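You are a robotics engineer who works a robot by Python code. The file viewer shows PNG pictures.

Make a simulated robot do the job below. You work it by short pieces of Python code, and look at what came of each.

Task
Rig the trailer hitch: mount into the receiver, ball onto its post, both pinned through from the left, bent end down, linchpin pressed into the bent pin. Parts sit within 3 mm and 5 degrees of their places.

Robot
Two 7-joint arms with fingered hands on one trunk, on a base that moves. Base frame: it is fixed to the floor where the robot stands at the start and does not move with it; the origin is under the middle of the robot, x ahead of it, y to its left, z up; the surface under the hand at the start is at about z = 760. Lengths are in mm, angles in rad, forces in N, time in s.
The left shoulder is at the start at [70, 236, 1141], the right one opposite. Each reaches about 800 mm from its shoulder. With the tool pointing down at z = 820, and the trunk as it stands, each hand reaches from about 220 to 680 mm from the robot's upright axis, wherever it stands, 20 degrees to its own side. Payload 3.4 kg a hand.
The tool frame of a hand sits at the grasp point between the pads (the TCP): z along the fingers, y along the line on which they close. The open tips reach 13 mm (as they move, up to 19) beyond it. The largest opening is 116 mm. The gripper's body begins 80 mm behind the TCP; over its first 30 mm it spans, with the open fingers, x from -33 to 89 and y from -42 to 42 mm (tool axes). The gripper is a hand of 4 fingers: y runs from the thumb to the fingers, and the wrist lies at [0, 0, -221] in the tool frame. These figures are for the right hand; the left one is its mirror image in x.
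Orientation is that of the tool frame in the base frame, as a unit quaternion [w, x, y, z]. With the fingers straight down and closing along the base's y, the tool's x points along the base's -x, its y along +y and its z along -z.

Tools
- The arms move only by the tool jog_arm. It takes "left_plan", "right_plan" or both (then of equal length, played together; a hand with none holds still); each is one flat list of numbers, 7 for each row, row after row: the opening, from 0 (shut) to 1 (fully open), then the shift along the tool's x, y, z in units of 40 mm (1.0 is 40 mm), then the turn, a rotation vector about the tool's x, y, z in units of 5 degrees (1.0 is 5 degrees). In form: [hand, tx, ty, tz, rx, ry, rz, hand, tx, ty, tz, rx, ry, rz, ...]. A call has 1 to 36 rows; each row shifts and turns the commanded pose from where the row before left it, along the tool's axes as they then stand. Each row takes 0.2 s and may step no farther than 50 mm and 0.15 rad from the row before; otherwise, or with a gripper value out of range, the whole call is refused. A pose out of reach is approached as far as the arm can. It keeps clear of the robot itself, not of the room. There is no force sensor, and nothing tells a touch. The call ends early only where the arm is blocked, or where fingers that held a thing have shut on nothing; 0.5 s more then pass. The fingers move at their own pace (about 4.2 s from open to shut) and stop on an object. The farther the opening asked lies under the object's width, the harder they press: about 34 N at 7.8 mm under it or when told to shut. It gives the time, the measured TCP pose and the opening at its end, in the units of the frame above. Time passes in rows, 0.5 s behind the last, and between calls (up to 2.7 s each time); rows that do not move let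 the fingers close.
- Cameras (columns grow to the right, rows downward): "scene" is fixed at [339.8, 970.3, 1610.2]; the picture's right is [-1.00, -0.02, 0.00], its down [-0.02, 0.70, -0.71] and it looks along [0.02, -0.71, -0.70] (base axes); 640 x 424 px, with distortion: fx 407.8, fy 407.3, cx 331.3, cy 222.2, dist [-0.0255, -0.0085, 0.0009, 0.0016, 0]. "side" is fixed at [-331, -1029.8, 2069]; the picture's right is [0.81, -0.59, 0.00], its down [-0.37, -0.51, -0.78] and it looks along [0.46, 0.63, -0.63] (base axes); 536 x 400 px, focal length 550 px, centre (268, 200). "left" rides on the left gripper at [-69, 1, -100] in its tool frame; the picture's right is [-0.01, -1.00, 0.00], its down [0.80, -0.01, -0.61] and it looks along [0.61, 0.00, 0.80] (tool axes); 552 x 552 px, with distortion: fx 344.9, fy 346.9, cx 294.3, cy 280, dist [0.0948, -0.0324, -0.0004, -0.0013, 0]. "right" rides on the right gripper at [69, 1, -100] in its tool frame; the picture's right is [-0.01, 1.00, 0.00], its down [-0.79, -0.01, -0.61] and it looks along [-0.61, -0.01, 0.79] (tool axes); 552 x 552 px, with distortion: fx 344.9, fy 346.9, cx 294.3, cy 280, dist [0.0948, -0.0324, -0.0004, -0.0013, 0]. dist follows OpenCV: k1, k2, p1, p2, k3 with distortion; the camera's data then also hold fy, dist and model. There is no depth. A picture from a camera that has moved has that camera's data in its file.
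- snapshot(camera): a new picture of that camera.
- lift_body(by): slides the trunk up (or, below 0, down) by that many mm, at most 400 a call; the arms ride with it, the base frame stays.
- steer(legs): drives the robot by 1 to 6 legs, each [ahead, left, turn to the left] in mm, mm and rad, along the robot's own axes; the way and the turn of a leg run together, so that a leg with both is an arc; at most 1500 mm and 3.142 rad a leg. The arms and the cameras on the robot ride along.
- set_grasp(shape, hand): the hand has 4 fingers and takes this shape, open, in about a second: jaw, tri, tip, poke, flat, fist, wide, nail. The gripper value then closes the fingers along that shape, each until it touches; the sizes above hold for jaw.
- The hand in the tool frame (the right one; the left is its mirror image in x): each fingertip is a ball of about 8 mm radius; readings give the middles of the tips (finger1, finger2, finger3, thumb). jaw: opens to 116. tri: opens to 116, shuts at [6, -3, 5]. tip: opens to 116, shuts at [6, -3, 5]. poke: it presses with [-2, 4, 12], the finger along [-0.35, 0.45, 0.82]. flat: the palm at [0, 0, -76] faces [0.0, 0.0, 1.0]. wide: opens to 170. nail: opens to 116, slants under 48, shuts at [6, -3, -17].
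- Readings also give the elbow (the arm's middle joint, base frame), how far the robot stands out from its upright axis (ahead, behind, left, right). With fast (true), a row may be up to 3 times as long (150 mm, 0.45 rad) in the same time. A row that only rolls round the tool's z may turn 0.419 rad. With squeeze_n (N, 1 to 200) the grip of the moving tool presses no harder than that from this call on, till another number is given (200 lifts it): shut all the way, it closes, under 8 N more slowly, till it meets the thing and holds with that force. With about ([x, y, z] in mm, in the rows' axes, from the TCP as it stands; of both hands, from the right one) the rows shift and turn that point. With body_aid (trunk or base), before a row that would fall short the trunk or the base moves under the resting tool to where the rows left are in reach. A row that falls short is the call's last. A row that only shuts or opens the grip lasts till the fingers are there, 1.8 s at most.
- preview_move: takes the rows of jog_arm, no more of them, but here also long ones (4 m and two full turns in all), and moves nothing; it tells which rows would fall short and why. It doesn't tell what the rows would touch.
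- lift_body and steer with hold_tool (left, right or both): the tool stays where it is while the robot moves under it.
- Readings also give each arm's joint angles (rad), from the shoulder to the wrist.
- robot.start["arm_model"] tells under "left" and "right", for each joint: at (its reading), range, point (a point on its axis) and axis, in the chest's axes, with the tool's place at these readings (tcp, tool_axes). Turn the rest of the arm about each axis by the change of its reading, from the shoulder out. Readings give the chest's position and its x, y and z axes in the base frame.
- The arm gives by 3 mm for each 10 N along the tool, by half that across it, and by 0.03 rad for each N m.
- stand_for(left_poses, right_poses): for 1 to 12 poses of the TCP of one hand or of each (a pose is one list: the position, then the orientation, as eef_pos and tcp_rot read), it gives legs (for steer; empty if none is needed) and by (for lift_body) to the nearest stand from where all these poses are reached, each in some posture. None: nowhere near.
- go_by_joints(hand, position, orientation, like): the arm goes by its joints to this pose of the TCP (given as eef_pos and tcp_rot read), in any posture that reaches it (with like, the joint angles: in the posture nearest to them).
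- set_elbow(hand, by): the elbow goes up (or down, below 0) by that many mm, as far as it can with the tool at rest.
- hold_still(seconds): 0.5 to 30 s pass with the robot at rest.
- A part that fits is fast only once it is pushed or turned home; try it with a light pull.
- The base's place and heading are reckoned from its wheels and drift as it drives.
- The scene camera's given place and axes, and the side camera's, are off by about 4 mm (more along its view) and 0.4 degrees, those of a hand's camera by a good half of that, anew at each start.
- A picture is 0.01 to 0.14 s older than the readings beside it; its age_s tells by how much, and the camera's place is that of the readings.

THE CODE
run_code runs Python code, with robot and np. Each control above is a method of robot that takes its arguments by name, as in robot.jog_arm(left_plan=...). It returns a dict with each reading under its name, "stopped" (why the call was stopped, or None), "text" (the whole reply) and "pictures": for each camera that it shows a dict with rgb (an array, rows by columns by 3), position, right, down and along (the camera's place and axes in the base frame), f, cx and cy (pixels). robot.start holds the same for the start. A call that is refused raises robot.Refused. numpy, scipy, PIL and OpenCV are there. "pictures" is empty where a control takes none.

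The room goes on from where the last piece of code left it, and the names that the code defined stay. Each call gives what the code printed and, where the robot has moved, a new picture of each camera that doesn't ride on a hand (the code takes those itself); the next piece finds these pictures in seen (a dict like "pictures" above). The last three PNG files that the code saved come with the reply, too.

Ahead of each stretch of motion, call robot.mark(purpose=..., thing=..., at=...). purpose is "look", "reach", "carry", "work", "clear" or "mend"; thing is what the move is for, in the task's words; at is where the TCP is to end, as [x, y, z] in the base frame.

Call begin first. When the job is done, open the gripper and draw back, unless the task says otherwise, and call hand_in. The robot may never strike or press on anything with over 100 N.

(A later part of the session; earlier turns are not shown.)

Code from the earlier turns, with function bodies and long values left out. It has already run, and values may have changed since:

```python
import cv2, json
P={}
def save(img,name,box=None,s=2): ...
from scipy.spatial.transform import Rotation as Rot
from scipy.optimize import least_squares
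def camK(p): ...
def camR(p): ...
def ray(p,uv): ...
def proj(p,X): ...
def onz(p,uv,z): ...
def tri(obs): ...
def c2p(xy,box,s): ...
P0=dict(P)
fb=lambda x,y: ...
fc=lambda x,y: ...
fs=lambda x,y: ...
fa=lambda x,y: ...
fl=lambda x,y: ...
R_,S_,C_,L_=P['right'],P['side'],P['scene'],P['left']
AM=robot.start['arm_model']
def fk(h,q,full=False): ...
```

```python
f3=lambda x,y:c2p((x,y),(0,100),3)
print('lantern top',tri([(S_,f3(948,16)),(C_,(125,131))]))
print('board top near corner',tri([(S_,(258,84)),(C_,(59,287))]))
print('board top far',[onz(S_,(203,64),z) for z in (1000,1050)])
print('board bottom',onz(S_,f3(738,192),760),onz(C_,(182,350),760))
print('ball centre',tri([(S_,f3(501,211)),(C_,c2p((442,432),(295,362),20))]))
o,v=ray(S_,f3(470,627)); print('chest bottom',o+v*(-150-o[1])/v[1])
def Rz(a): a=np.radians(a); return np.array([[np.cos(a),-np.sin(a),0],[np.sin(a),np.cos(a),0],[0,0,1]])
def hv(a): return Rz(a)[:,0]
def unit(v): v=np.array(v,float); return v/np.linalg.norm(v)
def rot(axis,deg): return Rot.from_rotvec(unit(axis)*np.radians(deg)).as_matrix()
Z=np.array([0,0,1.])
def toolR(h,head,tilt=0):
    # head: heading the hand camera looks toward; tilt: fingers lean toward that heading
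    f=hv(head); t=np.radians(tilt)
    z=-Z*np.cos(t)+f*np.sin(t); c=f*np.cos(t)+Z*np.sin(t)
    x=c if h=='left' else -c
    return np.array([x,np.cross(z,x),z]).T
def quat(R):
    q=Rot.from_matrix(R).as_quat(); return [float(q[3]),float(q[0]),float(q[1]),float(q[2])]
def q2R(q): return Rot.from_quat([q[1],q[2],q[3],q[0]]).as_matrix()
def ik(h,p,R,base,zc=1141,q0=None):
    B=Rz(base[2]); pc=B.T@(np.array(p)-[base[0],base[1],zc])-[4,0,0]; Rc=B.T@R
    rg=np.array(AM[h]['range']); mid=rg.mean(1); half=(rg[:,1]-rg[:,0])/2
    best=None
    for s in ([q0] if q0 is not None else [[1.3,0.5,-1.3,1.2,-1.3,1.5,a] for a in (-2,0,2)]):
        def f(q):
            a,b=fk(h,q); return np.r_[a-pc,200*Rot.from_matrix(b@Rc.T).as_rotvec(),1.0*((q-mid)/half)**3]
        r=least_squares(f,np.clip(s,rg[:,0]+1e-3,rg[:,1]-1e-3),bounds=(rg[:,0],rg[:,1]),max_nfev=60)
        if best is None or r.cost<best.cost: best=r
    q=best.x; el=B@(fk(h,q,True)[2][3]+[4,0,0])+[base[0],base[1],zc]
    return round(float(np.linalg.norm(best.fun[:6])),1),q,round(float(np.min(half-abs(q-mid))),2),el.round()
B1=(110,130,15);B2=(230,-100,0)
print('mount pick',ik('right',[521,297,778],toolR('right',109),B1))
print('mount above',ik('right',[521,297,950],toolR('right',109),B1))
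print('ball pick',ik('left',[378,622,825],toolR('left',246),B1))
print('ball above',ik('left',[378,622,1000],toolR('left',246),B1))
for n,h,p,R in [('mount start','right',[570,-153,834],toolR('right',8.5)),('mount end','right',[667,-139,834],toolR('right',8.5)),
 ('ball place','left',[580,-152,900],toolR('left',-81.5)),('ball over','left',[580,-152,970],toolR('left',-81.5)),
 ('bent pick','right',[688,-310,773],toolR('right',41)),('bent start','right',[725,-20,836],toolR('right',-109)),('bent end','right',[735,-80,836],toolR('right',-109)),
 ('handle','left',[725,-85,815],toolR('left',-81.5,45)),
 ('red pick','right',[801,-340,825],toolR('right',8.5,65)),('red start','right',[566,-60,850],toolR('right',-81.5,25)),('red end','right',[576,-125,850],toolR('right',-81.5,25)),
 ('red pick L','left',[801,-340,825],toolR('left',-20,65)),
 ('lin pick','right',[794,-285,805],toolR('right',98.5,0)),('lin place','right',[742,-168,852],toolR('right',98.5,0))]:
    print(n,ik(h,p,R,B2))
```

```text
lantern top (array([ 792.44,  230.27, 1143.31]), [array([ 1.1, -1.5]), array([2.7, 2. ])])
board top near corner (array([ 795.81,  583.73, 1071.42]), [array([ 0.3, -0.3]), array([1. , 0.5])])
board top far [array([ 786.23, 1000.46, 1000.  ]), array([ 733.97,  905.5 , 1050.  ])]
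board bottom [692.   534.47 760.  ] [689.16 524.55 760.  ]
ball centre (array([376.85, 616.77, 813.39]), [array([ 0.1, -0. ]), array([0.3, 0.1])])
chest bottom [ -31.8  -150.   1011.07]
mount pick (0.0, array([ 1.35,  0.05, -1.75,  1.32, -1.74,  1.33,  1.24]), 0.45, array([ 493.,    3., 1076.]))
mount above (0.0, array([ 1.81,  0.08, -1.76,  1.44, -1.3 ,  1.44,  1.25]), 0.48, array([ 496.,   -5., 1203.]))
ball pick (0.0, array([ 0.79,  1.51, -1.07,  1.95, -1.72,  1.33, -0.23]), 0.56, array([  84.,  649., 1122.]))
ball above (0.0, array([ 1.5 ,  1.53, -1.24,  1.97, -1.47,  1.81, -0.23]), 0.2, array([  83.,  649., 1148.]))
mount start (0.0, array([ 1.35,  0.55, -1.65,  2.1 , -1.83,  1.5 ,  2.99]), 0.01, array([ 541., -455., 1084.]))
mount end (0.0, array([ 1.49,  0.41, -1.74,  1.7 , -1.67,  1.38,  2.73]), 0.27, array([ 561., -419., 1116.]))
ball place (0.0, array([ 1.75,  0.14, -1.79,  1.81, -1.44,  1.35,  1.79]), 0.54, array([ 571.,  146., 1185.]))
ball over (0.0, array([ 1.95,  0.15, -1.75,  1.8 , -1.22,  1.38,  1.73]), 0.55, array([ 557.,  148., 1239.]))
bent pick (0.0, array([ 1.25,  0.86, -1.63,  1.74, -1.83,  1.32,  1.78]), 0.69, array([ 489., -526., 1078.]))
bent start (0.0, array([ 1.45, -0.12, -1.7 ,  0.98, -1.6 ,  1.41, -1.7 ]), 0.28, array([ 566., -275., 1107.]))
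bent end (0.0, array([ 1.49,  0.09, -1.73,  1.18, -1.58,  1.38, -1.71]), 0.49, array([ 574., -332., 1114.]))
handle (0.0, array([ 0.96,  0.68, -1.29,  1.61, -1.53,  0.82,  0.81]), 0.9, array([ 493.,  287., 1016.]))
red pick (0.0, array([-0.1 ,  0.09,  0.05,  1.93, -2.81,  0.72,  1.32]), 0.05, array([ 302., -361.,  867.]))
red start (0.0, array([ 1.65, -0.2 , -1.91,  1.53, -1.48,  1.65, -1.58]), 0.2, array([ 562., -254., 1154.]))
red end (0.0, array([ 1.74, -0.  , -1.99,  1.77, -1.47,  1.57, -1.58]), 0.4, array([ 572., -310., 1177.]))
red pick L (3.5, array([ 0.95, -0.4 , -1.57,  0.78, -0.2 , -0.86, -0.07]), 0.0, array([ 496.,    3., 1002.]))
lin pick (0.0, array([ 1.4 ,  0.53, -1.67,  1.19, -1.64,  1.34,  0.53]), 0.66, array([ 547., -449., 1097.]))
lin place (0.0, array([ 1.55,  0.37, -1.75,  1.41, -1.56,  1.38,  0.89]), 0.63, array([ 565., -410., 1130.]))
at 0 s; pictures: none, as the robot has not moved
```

```python
from scipy.interpolate import PchipInterpolator
from scipy.spatial.transform import Slerp
LAST=dict(robot.start); GR={'left':1.0,'right':1.0}; LOG=[]
def upd(r):
    LAST.update({k:v for k,v in r.items() if k!='pictures'}); LOG.append({k:v for k,v in r.items() if k!='pictures'}); return r
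def pose(h,r=None):
    r=r or LAST; return np.array(r[h+'_eef_pos'],float),q2R(r[h+'_tcp_rot'])
PICS={}
def snap(c,name=None):
    r=upd(robot.snapshot(camera=c)); p=dict(r['pictures'][c]); p['cam']=c
    p['rd']=dict(LAST)
    if name: PICS[name]=p
    return p
for c in P0: P0[c]['cam']=c; P0[c]['rd']={k:v for k,v in robot.start.items() if k not in('pictures','arm_model')}; PICS[c+'0']=P0[c]
robot.mark(purpose='reach',thing='mount',at=[521,297,780])
r=upd(robot.steer(legs=[[122,116,0.262]]))
print(r['text'])
```

```text
time: 1.9
left_eef_pos: [588.2, 458.8, 1117.6]
left_tcp_rot: [-0.002, -0.127, 0.992, 0.0]
left_gripper_width: 115.8
left_shape: jaw
left_fingertips: [[-18.9, 65.5, 5.8], [18.7, 66.1, 5.1], [18.8, -66.1, 5.0], [-18.9, -66.1, 5.1]]
left_joint angles: [1.813, 0.501, -1.297, 1.145, -1.529, 2.012, -0.888]
left_elbow: [324.9, 540.6, 1210.0]
right_eef_pos: [649.1, 81.8, 1134.8]
right_tcp_rot: [-0.001, -0.127, 0.992, -0.001]
right_gripper_width: 116.1
right_shape: jaw
right_fingertips: [[19.4, 66.5, 5.0], [-18.4, 66.1, 4.9], [-19.3, -65.4, 5.2], [19.2, -66.1, 4.3]]
right_joint angles: [1.892, 0.583, -1.354, 1.319, -1.391, 2.012, 2.377]
right_elbow: [484.4, -144.5, 1225.8]
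trunk travel left (down, up): [-648.0, 292.0]
robot x, y, heading: [108.8, 132.0, 0.255]
stands out: [645.0, 263.0, 417.0, 433.0]
chest position: [108.9, 134.5, 1142.1]
chest axes: [[0.9677, 0.2522, -0.0045], [-0.2522, 0.9677, -0.001], [0.0041, 0.0021, 1.0]]
at 2 s; pictures: scene, side
```

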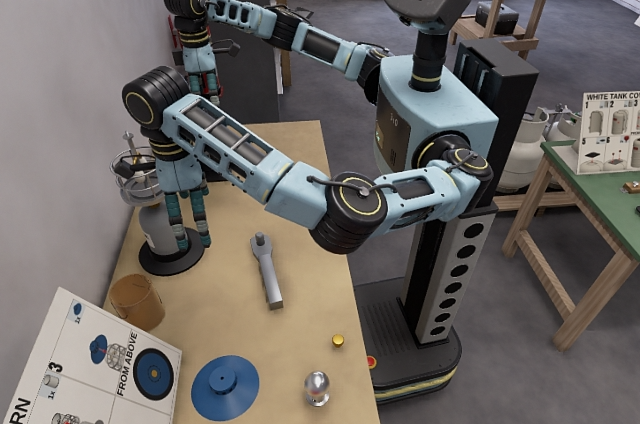

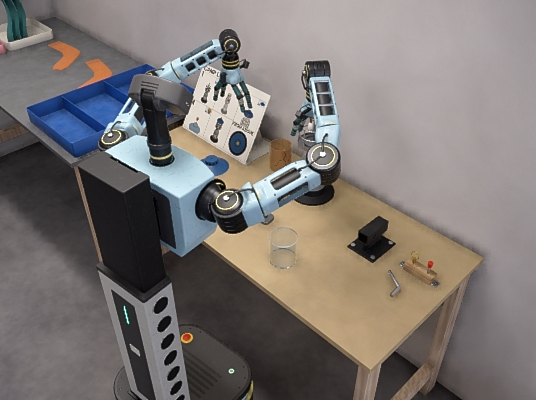

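```python
pl=snap('left','left1'); pr=snap('right','right1'); snap('scene','scene1'); snap('side','side1')
save(pl['rgb'],'a.png'); save(pr['rgb'],'b.png')
def path(start,wps,n=None,v=35,w=0.11,ease=True):
    # start,wps: (pos,R). smooth path; returns list of poses
    Ps=np.array([start[0]]+[np.array(a[0],float) for a in wps]); Rs=Rot.from_matrix([start[1]]+[a[1] for a in wps])
    d=[max(np.linalg.norm(Ps[i+1]-Ps[i])/v,(Rs[i].inv()*Rs[i+1]).magnitude()/w,1e-3) for i in range(len(wps))]
    s=np.r_[0,np.cumsum(d)]
    if n is None: n=int(np.ceil(s[-1]+(1.6 if ease else 0)))
    wt=np.ones(n)
    if ease and n>=4: wt[0]=wt[-1]=0.4; wt[1]=wt[-2]=0.8
    u=np.minimum(np.cumsum(wt)/wt.sum()*s[-1],s[-1])
    pi=PchipInterpolator(s,Ps); sl=Slerp(s,Rs)
    return [(pi(t),sl(t).as_matrix()) for t in u]
def rows(start,poses,g):
    out=[]; p,R=start
    gs=g if hasattr(g,'__len__') else [g]*len(poses)
    for (p2,R2),gi in zip(poses,gs):
        out+=[float(gi)]+list(map(float,R.T@(p2-p)/40))+list(map(float,np.degrees(Rot.from_matrix(R.T@R2).as_rotvec())/5))
        p,R=p2,R2
    return out
CMD={h:pose(h) for h in('left','right')}
def err(h):
    p,R=pose(h); return p-CMD[h][0],np.degrees(Rot.from_matrix(R@CMD[h][1].T).as_rotvec())
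def status(hs=('left','right')):
    for h in hs:
        e=err(h)
        print(h,'pos',pose(h)[0],'err',e[0],'rot err',e[1],'w',LAST[h+'_gripper_width'],'q',np.array(LAST[h+'_joint angles']),'elbow',np.array(LAST[h+'_elbow']))
    print('t',LAST['time'],'stopped',LAST['stopped'],'chest',LAST['chest position'])
def move(left=None,right=None,gl=None,gr=None,n=None,v=35,w=0.11,ease=True,preview=False,quiet=False,**kw):
    W={'left':left,'right':right}; G={'left':gl,'right':gr}
    hs=[h for h in W if W[h] is not None]
    if n is None: n=max(len(path(CMD[h],W[h],None,v,w,ease)) for h in hs)
    args={}
    for h in hs:
        args[h+'_plan']=rows(CMD[h],path(CMD[h],W[h],n,v,w,ease),GR[h] if G[h] is None else G[h])
    if preview:
        print(n,'rows:',robot.preview_move(**args)['text']); return
    r=upd(robot.jog_arm(**args,**kw))
    for h in hs:
        CMD[h]=(np.array(W[h][-1][0],float),W[h][-1][1])
        if G[h] is not None: GR[h]=G[h][-1] if hasattr(G[h],'__len__') else G[h]
    if not quiet: status(hs)
    if r['stopped']: print(r['text'])
    return r
fm=lambda x,y:c2p((x,y),(85,40),6)
mc=np.array([onz(L_,fm(*a),791.75) for a in [(66,603),(168,762),(878,516),(806,342)]]); print(mc)
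print([np.linalg.norm(mc[i]-mc[(i+1)%4]) for i in range(4)])
e0=(mc[0]+mc[1])/2; e1=(mc[2]+mc[3])/2; dm=unit(e0-e1); print(np.degrees(np.arctan2(dm[1],dm[0])),e0-122*dm)
move(left=[([377,617,930],toolR('left',246))],right=[([521,297,900],toolR('right',109))],gl=0.7,gr=0.55,preview=True)
```

```text
[[492.01 420.54 791.75]
 [462.23 411.35 791.75]
 [512.37 264.25 791.75]
 [540.68 273.93 791.75]]
[np.float64(31.163659227337277), np.float64(155.41189880997962), np.float64(29.921899923651907), np.float64(154.477519274432)]
108.59198828490011 [516.02 300.31 791.75]
17 rows: every row is in reach
left fingertips at the last pose, as now bent (base frame): [[322.0, 659.0, 925.0], [306.0, 624.0, 925.0], [427.0, 571.0, 925.0], [442.0, 605.0, 925.0]]
right fingertips at the last pose, as now bent (base frame): [[461.0, 257.0, 897.0], [449.0, 293.0, 897.0], [574.0, 336.0, 897.0], [586.0, 300.0, 897.0]]
at 2 s; pictures: scene, side, a.png, b.png
```

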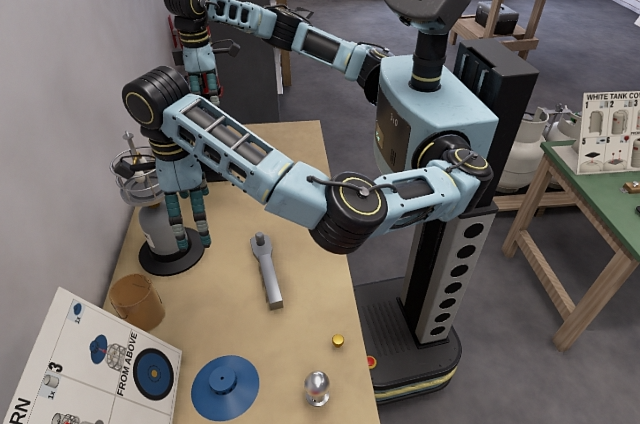

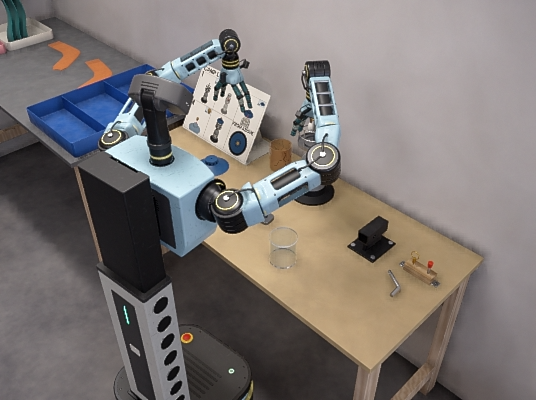

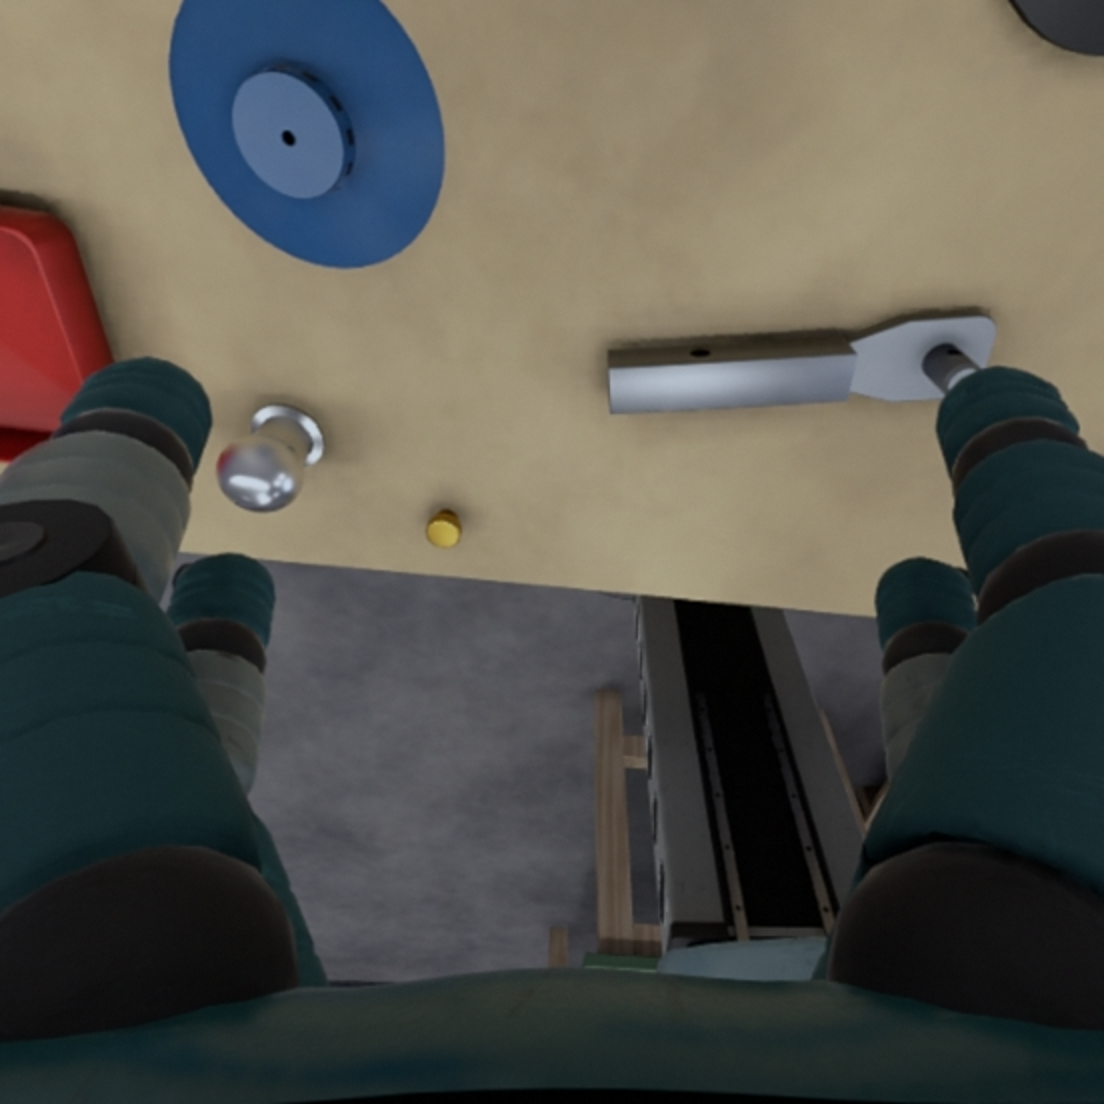

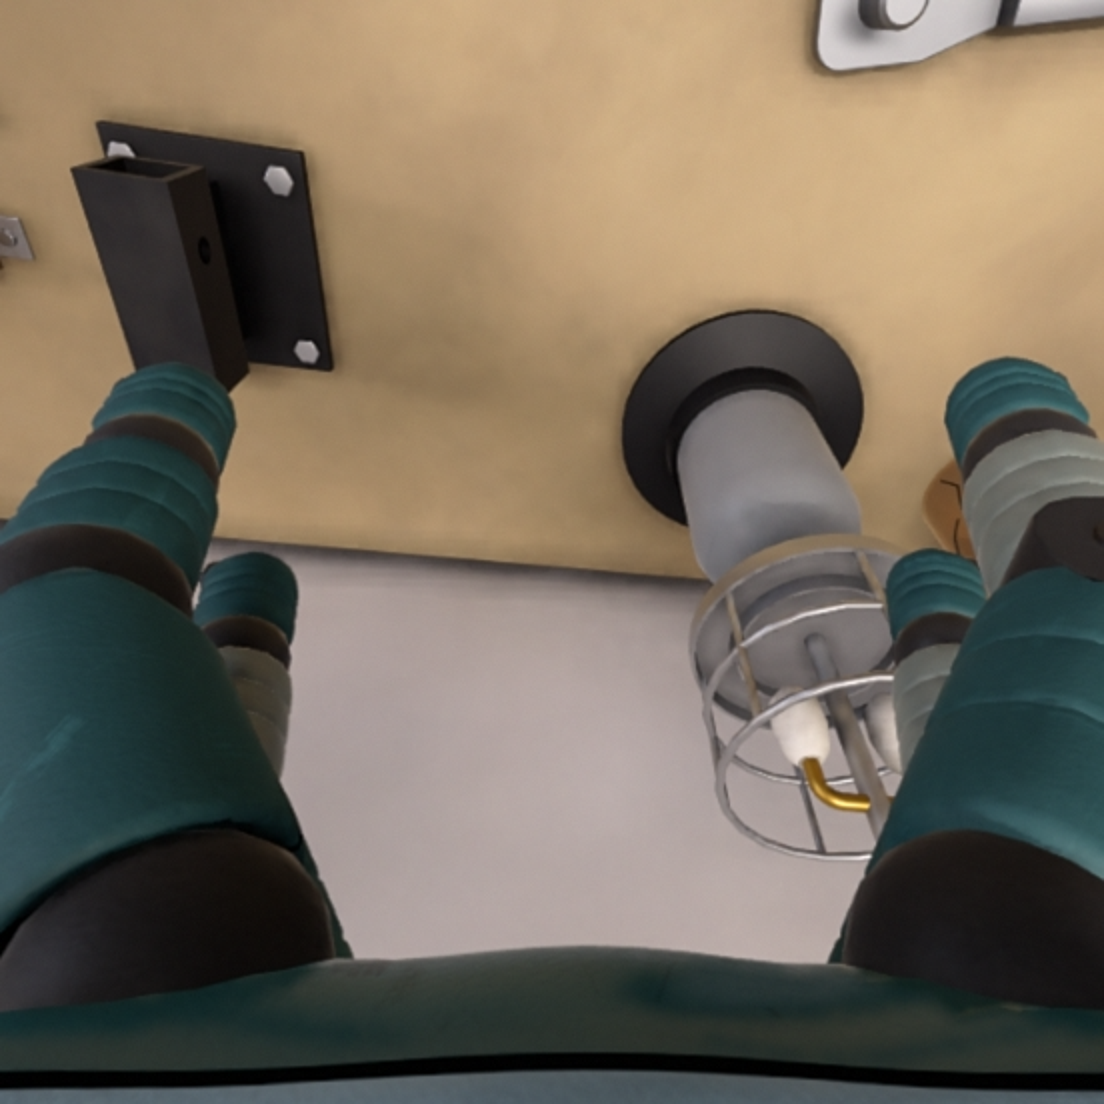

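```python
save(pl['rgb'],'a.png',(295,145,505,220),7)
save(pl['rgb'],'b.png',(100,190,175,265),12)
def gam(img,g=0.5): return (255*(img/255.)**g).astype(np.uint8)
save(gam(pr['rgb']),'c.png',(25,50,180,205),7)
for a,b in [((66,603),(611,367)),((168,762),(611,414)),((878,516),(849,401)),((806,342),(855,355))]:
    print(tri([(L_,fm(*a)),(pl,fl(*b))]))
print('ball',tri([(pl,fl(260,473)),(C_,c2p((442,432),(295,362),20))]),onz(pl,fl(260,473),818),onz(pl,fl(287,437),765))
print('hole',tri([(L_,fm(368,483)),(pl,fl(700,352))]))
for a,b in [((1145,297),(278,181)),((1158,609),(307,352)),((1104,462),(165,181)),((914,482),(71,168))]:
    print(tri([(R_,fb(*a)),(pr,fl(*b))]))
print(robot.preview_move(left_plan=[1,0,0,0,0,0,0],right_plan=[1,0,0,0,0,0,0]))
```

```text
(array([493.48, 419.27, 793.64]), [array([-0.1, -0.8]), array([-0.3,  0.7])])
(array([463.35, 410.33, 793.45]), [array([-0. , -0.4]), array([-0.1,  0.3])])
(array([512.29, 263.99, 793.93]), [array([-0. ,  0.6]), array([ 0.2, -0.5])])
(array([539.88, 274.1 , 791.57]), [array([-0. ,  0.8]), array([ 0.3, -0.6])])
ball (array([377.1 , 620.77, 822.44]), [array([0.1, 0.2]), array([-0.1,  0.1])]) [374.15 622.52 818.  ] [372.14 623.25 765.  ]
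hole (array([511.83, 363.98, 776.58]), [array([-0. , -0.3]), array([-0.1,  0.2])])
(array([698.19, -89.5 , 779.14]), [array([-0. ,  0.1]), array([ 0.1, -0.1])])
(array([795.49, -75.12, 779.02]), [array([ 0., -0.]), array([-0.,  0.])])
(array([ 691.53, -111.31,  862.  ]), [array([ 0.1, -0.2]), array([-0.2,  0.3])])
(array([ 697.8 , -151.96,  860.13]), [array([ 0. , -0.1]), array([-0. ,  0.1])])
{'stopped': None, 'text': 'every row is in reach\nleft fingertips at the last pose, as now bent (base frame): [[587.0, 525.0, 1113.0], [550.0, 516.0, 1113.0], [584.0, 388.0, 1113.0], [620.0, 397.0, 1113.0]]\nright fingertips at the last pose, as now bent (base frame): [[611.0, 140.0, 1131.0], [648.0, 149.0, 1131.0], [681.0, 22.0, 1131.0], [644.0, 12.0, 1131.0]]', 'every row is in reach': '', 'left fingertips at the last pose, as now bent (base frame)': [[587.0, 525.0, 1113.0], [550.0, 516.0, 1113.0], [584.0, 388.0, 1113.0], [620.0, 397.0, 1113.0]], 'right fingertips at the last pose, as now bent (base frame)': [[611.0, 140.0, 1131.0], [648.0, 149.0, 1131.0], [681.0, 22.0, 1131.0], [644.0, 12.0, 1131.0]], 'pictures': {}}
at 2 s; pictures: scene, side, a.png, b.png, c.png
```

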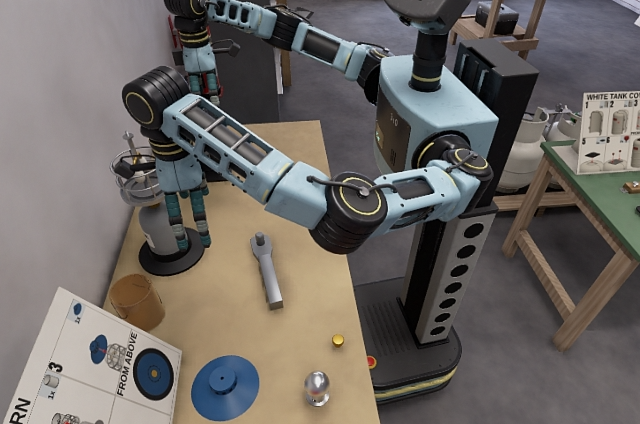

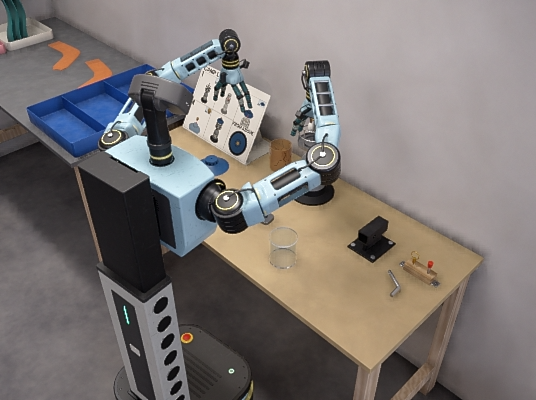

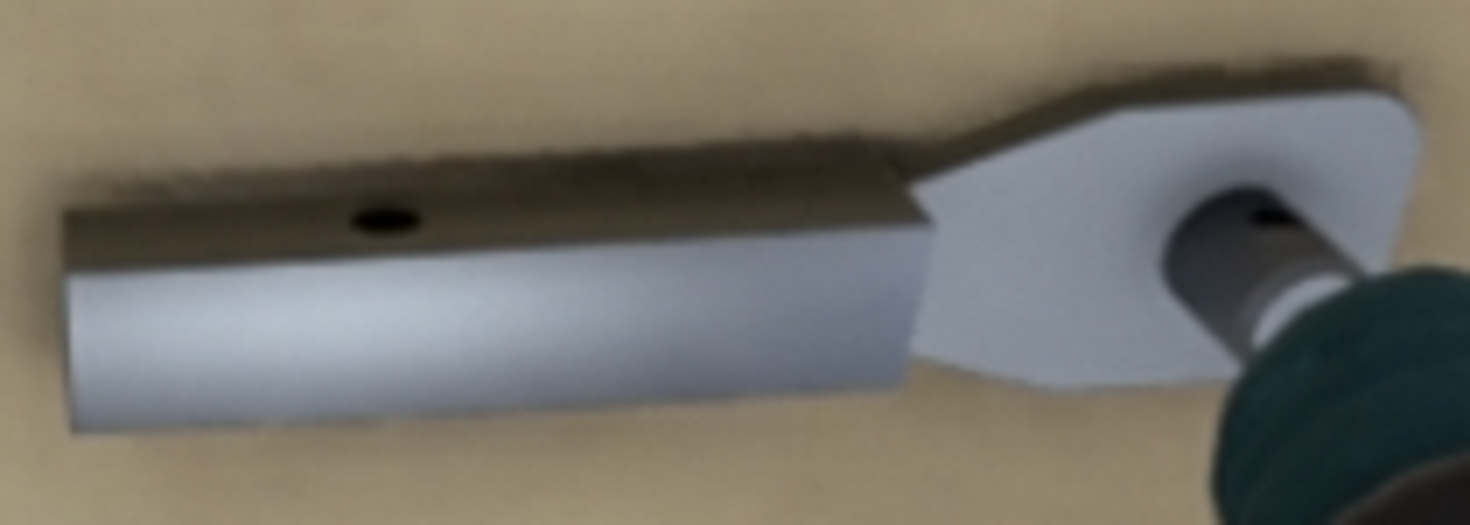

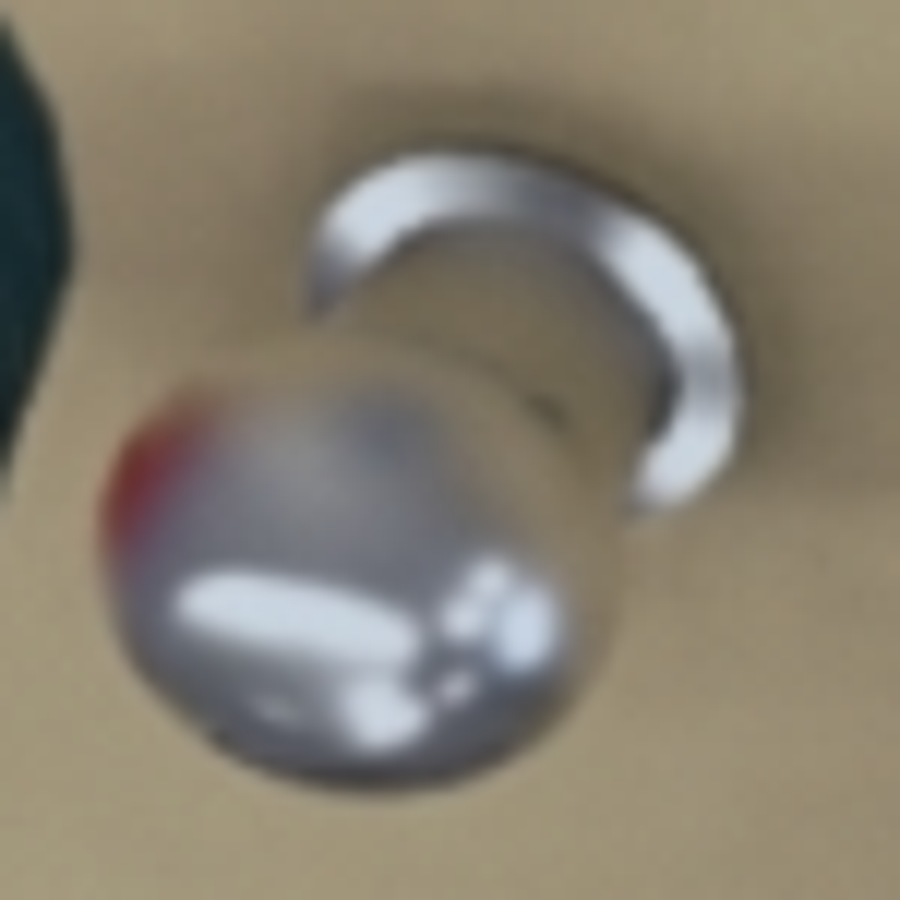

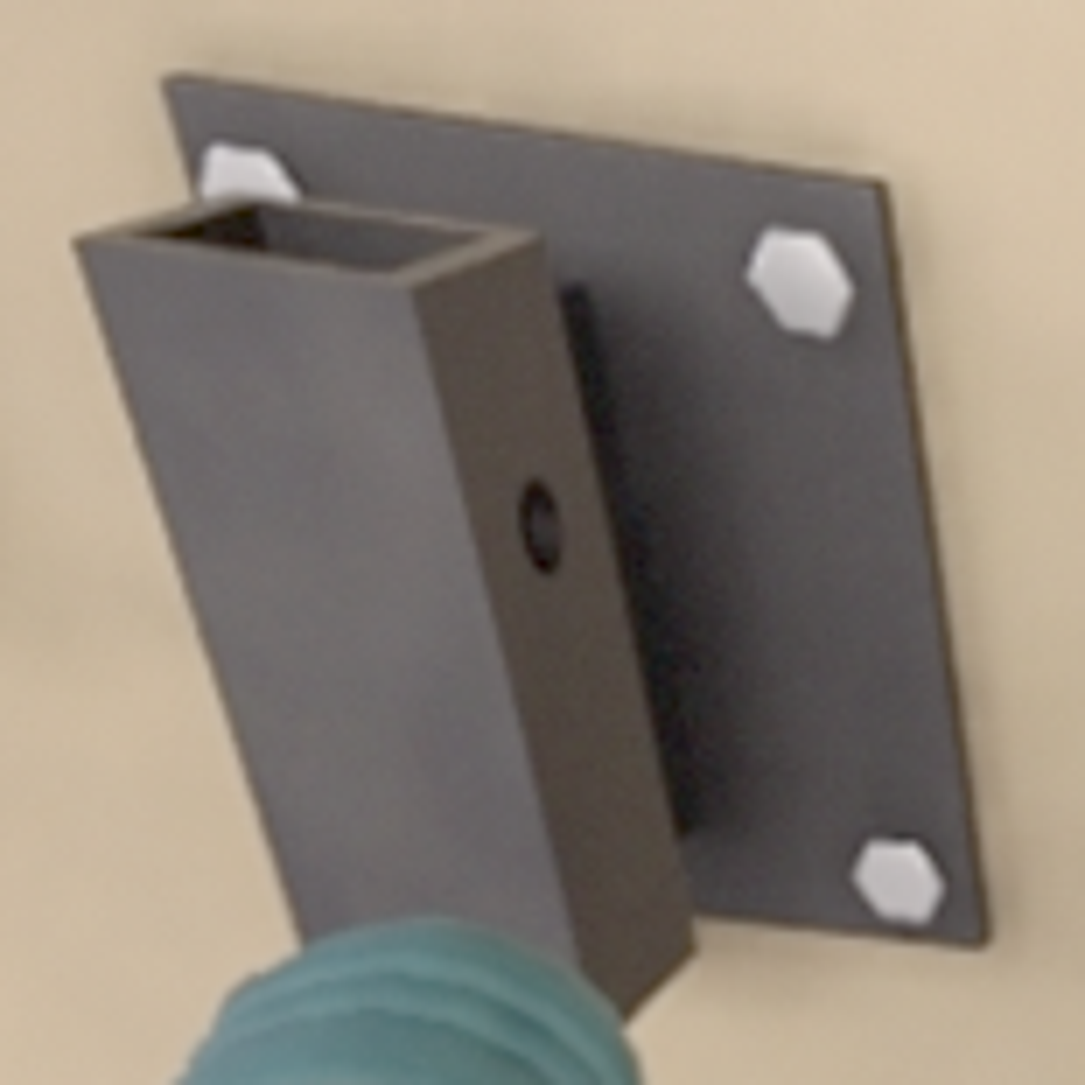

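```python
def onplane(p,uv,X0,n):
    o,v=ray(p,uv); return o+v*np.dot(np.array(X0)-o,n)/np.dot(v,n)
fr=lambda x,y:c2p((x,y),(25,50),7)
c0=tri([(R_,fb(1104,462)),(pr,fr(413,291))])[0]
hh=onplane(pr,fr(541,528),c0,hv(98.5)); print(c0,hh,Rz(8.5).T@(hh-c0))
for a in [(544,233),(698,945),(535,478),(548,577)]:
    print(Rz(8.5).T@(onplane(pr,fr(*a),c0,hv(98.5))-c0))
fq=lambda x,y:c2p((x,y),(295,145),7)
m0=onz(pl,fq(66,273),792)
for a in [(387,219),(350,219),(424,219),(935,224),(62,210)]:
    print(Rz(108.5).T@(onplane(pl,fq(*a),m0,hv(18.5))-m0))
print('post hole',Rz(108.5).T@(onplane(pl,fq(1272,216),m0-5*hv(18.5),hv(18.5))-m0))
```

```text
[ 692.62 -110.95  860.28] [ 725.64 -106.02  840.84] [ 33.38  -0.   -19.44]
[ -1.17   0.   -41.44]
[104.95   0.   -39.32]
[ 27.02  -0.   -21.25]
[ 39.8   -0.   -17.98]
[-59.8    0.   -15.71]
[-53.13  -0.   -16.87]
[-66.42   0.   -14.54]
[-152.61   -0.      4.18]
[  0.08   0.   -30.17]
post hole [-212.09    5.     -0.32]
at 2 s; pictures: none, as the robot has not moved
```

```python
def cmd_from_preview(h):
    k=h+' fingertips at the last pose, as now bent (base frame)'
    tips=np.array(LAST[h+'_fingertips']); A=[];B=[]
    for d in [(0,0,0),(1500,0,0),(-1500,0,0),(0,1500,0),(0,-1500,0),(0,0,-1500),(0.4,0.4,0.4)]:
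        r=robot.preview_move(**{h+'_plan':[float(GR[h])]+[x/40 for x in d]+[0,0,0]})
        if k in r: A.append(tips+d); B.append(np.array(r[k]))
    A=np.vstack(A);B=np.vstack(B)
    R=Rot.align_vectors(B-B.mean(0),A-A.mean(0))[0].as_matrix(); p=B.mean(0)-R@A.mean(0)
    return p,R,np.abs(A@R.T+p-B).max()
ok=True
for h in CMD:
    p,R,e=cmd_from_preview(h); print(h,p,e,np.degrees(Rot.from_matrix(R@pose(h)[1].T).as_rotvec()))
    if e<3: CMD[h]=(p,R)
    else: ok=False
if not ok:
    CMD['left']=(np.array([585.3,456.5,1118]),CMD['left'][1]); CMD['right']=(np.array([646,80.8,1136.]),CMD['right'][1])
gm=np.array([478.4,414.8,0])-127*hv(108.5)
robot.mark(purpose='reach',thing='mount and ball',at=[float(gm[0]),float(gm[1]),778])
move(left=[([374,622,915],toolR('left',245))],right=[([gm[0],gm[1],865],toolR('right',108.5))],gl=0.62,gr=0.5)
pl=snap('left','left2'); pr=snap('right','right2'); snap('scene','scene2'); snap('side','side2')
save(pl['rgb'],'a.png'); save(pr['rgb'],'b.png')
```

```text
left [ 585.35  456.62 1118.31] 0.8840444851587108 [ 0.04 -0.11  0.02]
right [ 646.28   80.45 1135.91] 0.9101300388400659 [0.1  0.01 0.04]
left pos [374.5 621.1 914.1] err [ 0.5 -0.9 -0.9] rot err [-0.04 -0.16 -0.07] w 71.1 q [ 1.62  1.59 -1.63  2.03 -1.58  1.56 -0.24] elbow [  65.9  648.3 1142.8]
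right pos [518.7 294.4 863.7] err [ 0.    0.04 -1.3 ] rot err [-0.25  0.04 -0.02] w 57.1 q [ 1.55  0.1  -1.71  1.44 -1.57  1.43  1.28] elbow [ 498.1   -7.8 1131.3]
t 6.5 stopped None chest [107.9, 134.3, 1141.2]
at 7 s; pictures: scene, side, a.png, b.png
```

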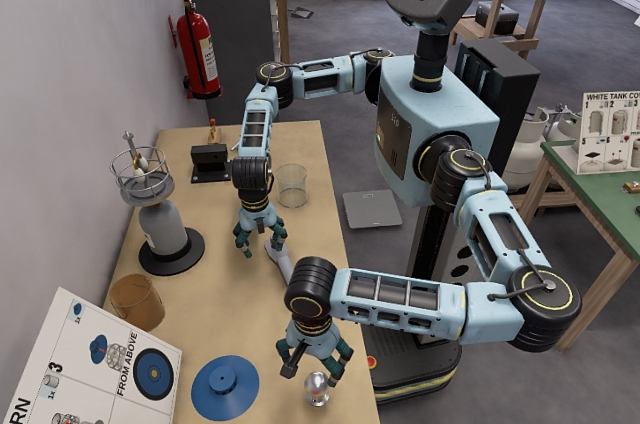

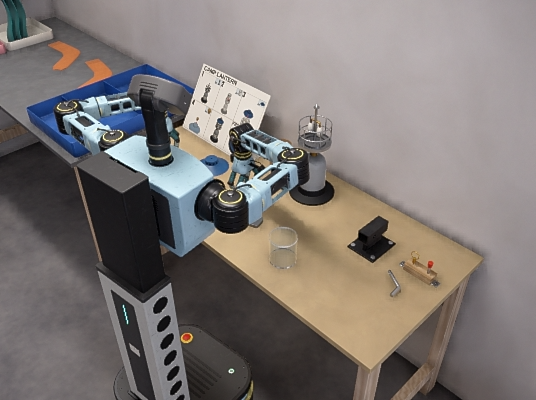

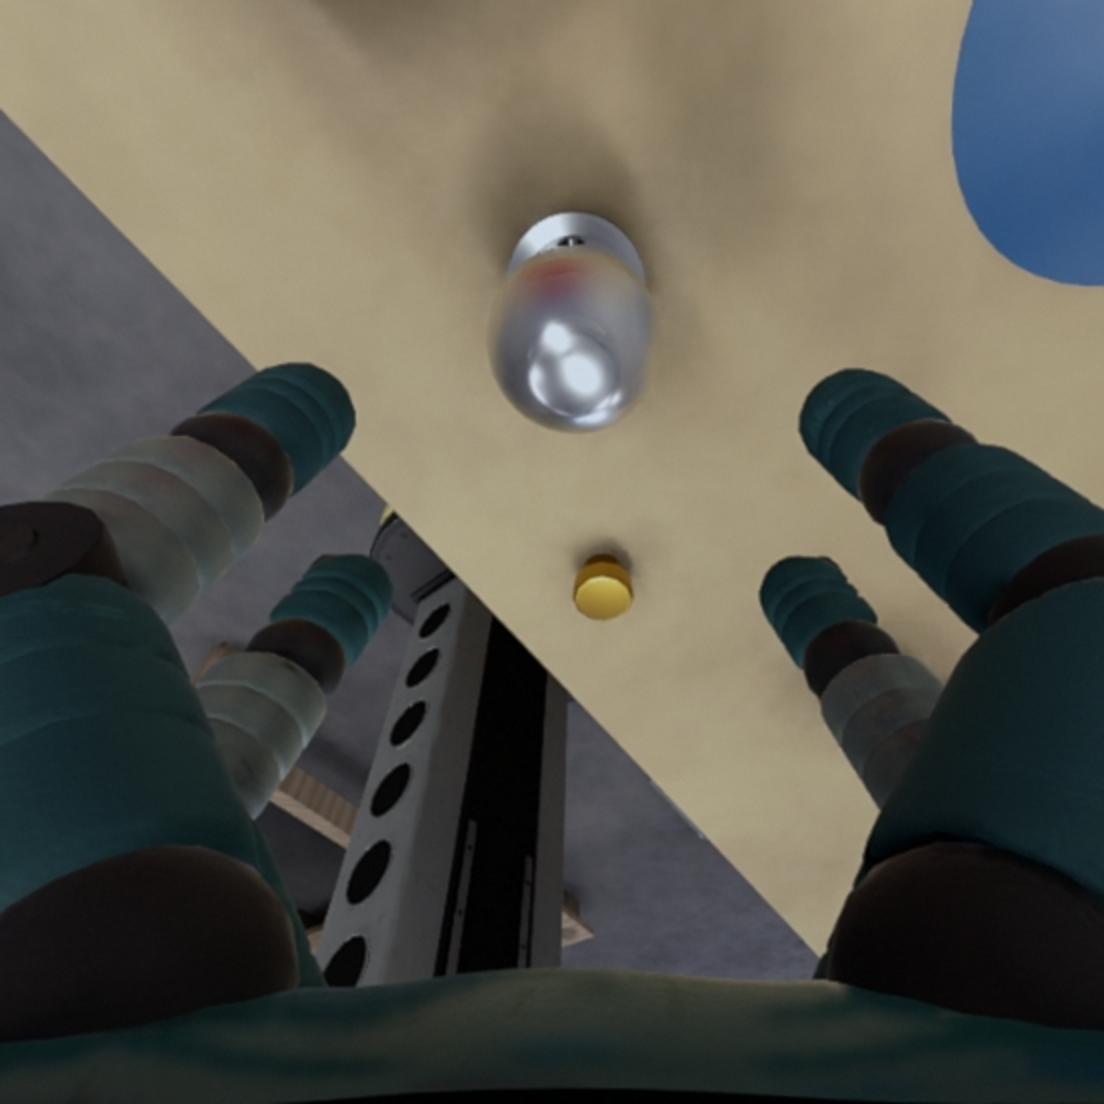

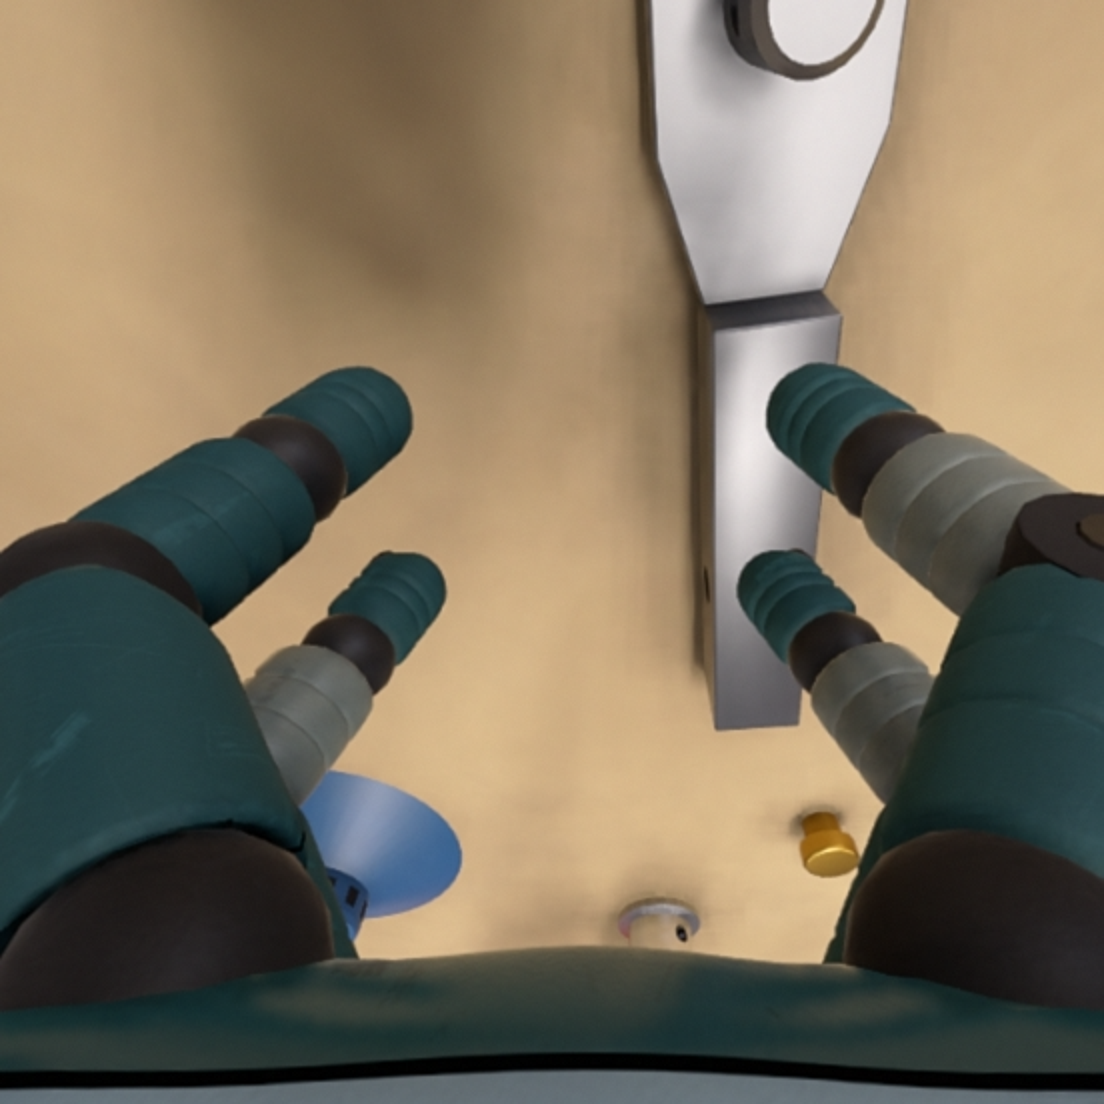

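```python
a=PICS['scene1']['rgb'][100:424,100:400]; b=PICS['scene2']['rgb'][100:424,100:400]
save(np.hstack([a,b]),'a.png',None,2.5)
mc=np.array([onz(pr,fl(*a),792) for a in [(716,730),(798,724),(842,315),(716,331)]]); print(mc)
print([np.linalg.norm(mc[i]-mc[(i+1)%4]) for i in range(4)])
e0=(mc[0]+mc[1])/2; e1=(mc[2]+mc[3])/2; dm=unit(e0-e1); print(np.degrees(np.arctan2(dm[1],dm[0])),e0-127*dm)
print('knob',tri([(pr,fl(831,860)),(pl,fl(603,597)),(PICS['left1'],fl(443,533))]))
save(pl['rgb'],'b.png',(230,95,345,225),9)
save(pr['rgb'],'c.png',(300,440,360,480),18)
```

```text
[[429.8  413.77 792.  ]
 [402.32 400.9  792.  ]
 [464.66 263.06 792.  ]
 [492.08 275.49 792.  ]]
[np.float64(30.33950043754591), np.float64(151.28525493079863), np.float64(30.109666183367562), np.float64(151.6559554492192)]
114.28888258417611 [468.3  291.58 792.  ]
knob (array([327.22, 502.53, 777.59]), [array([0.2, 2.3]), array([-0.6, -2.9]), array([2. , 0.5])])
at 7 s; pictures: a.png, b.png, c.png
```

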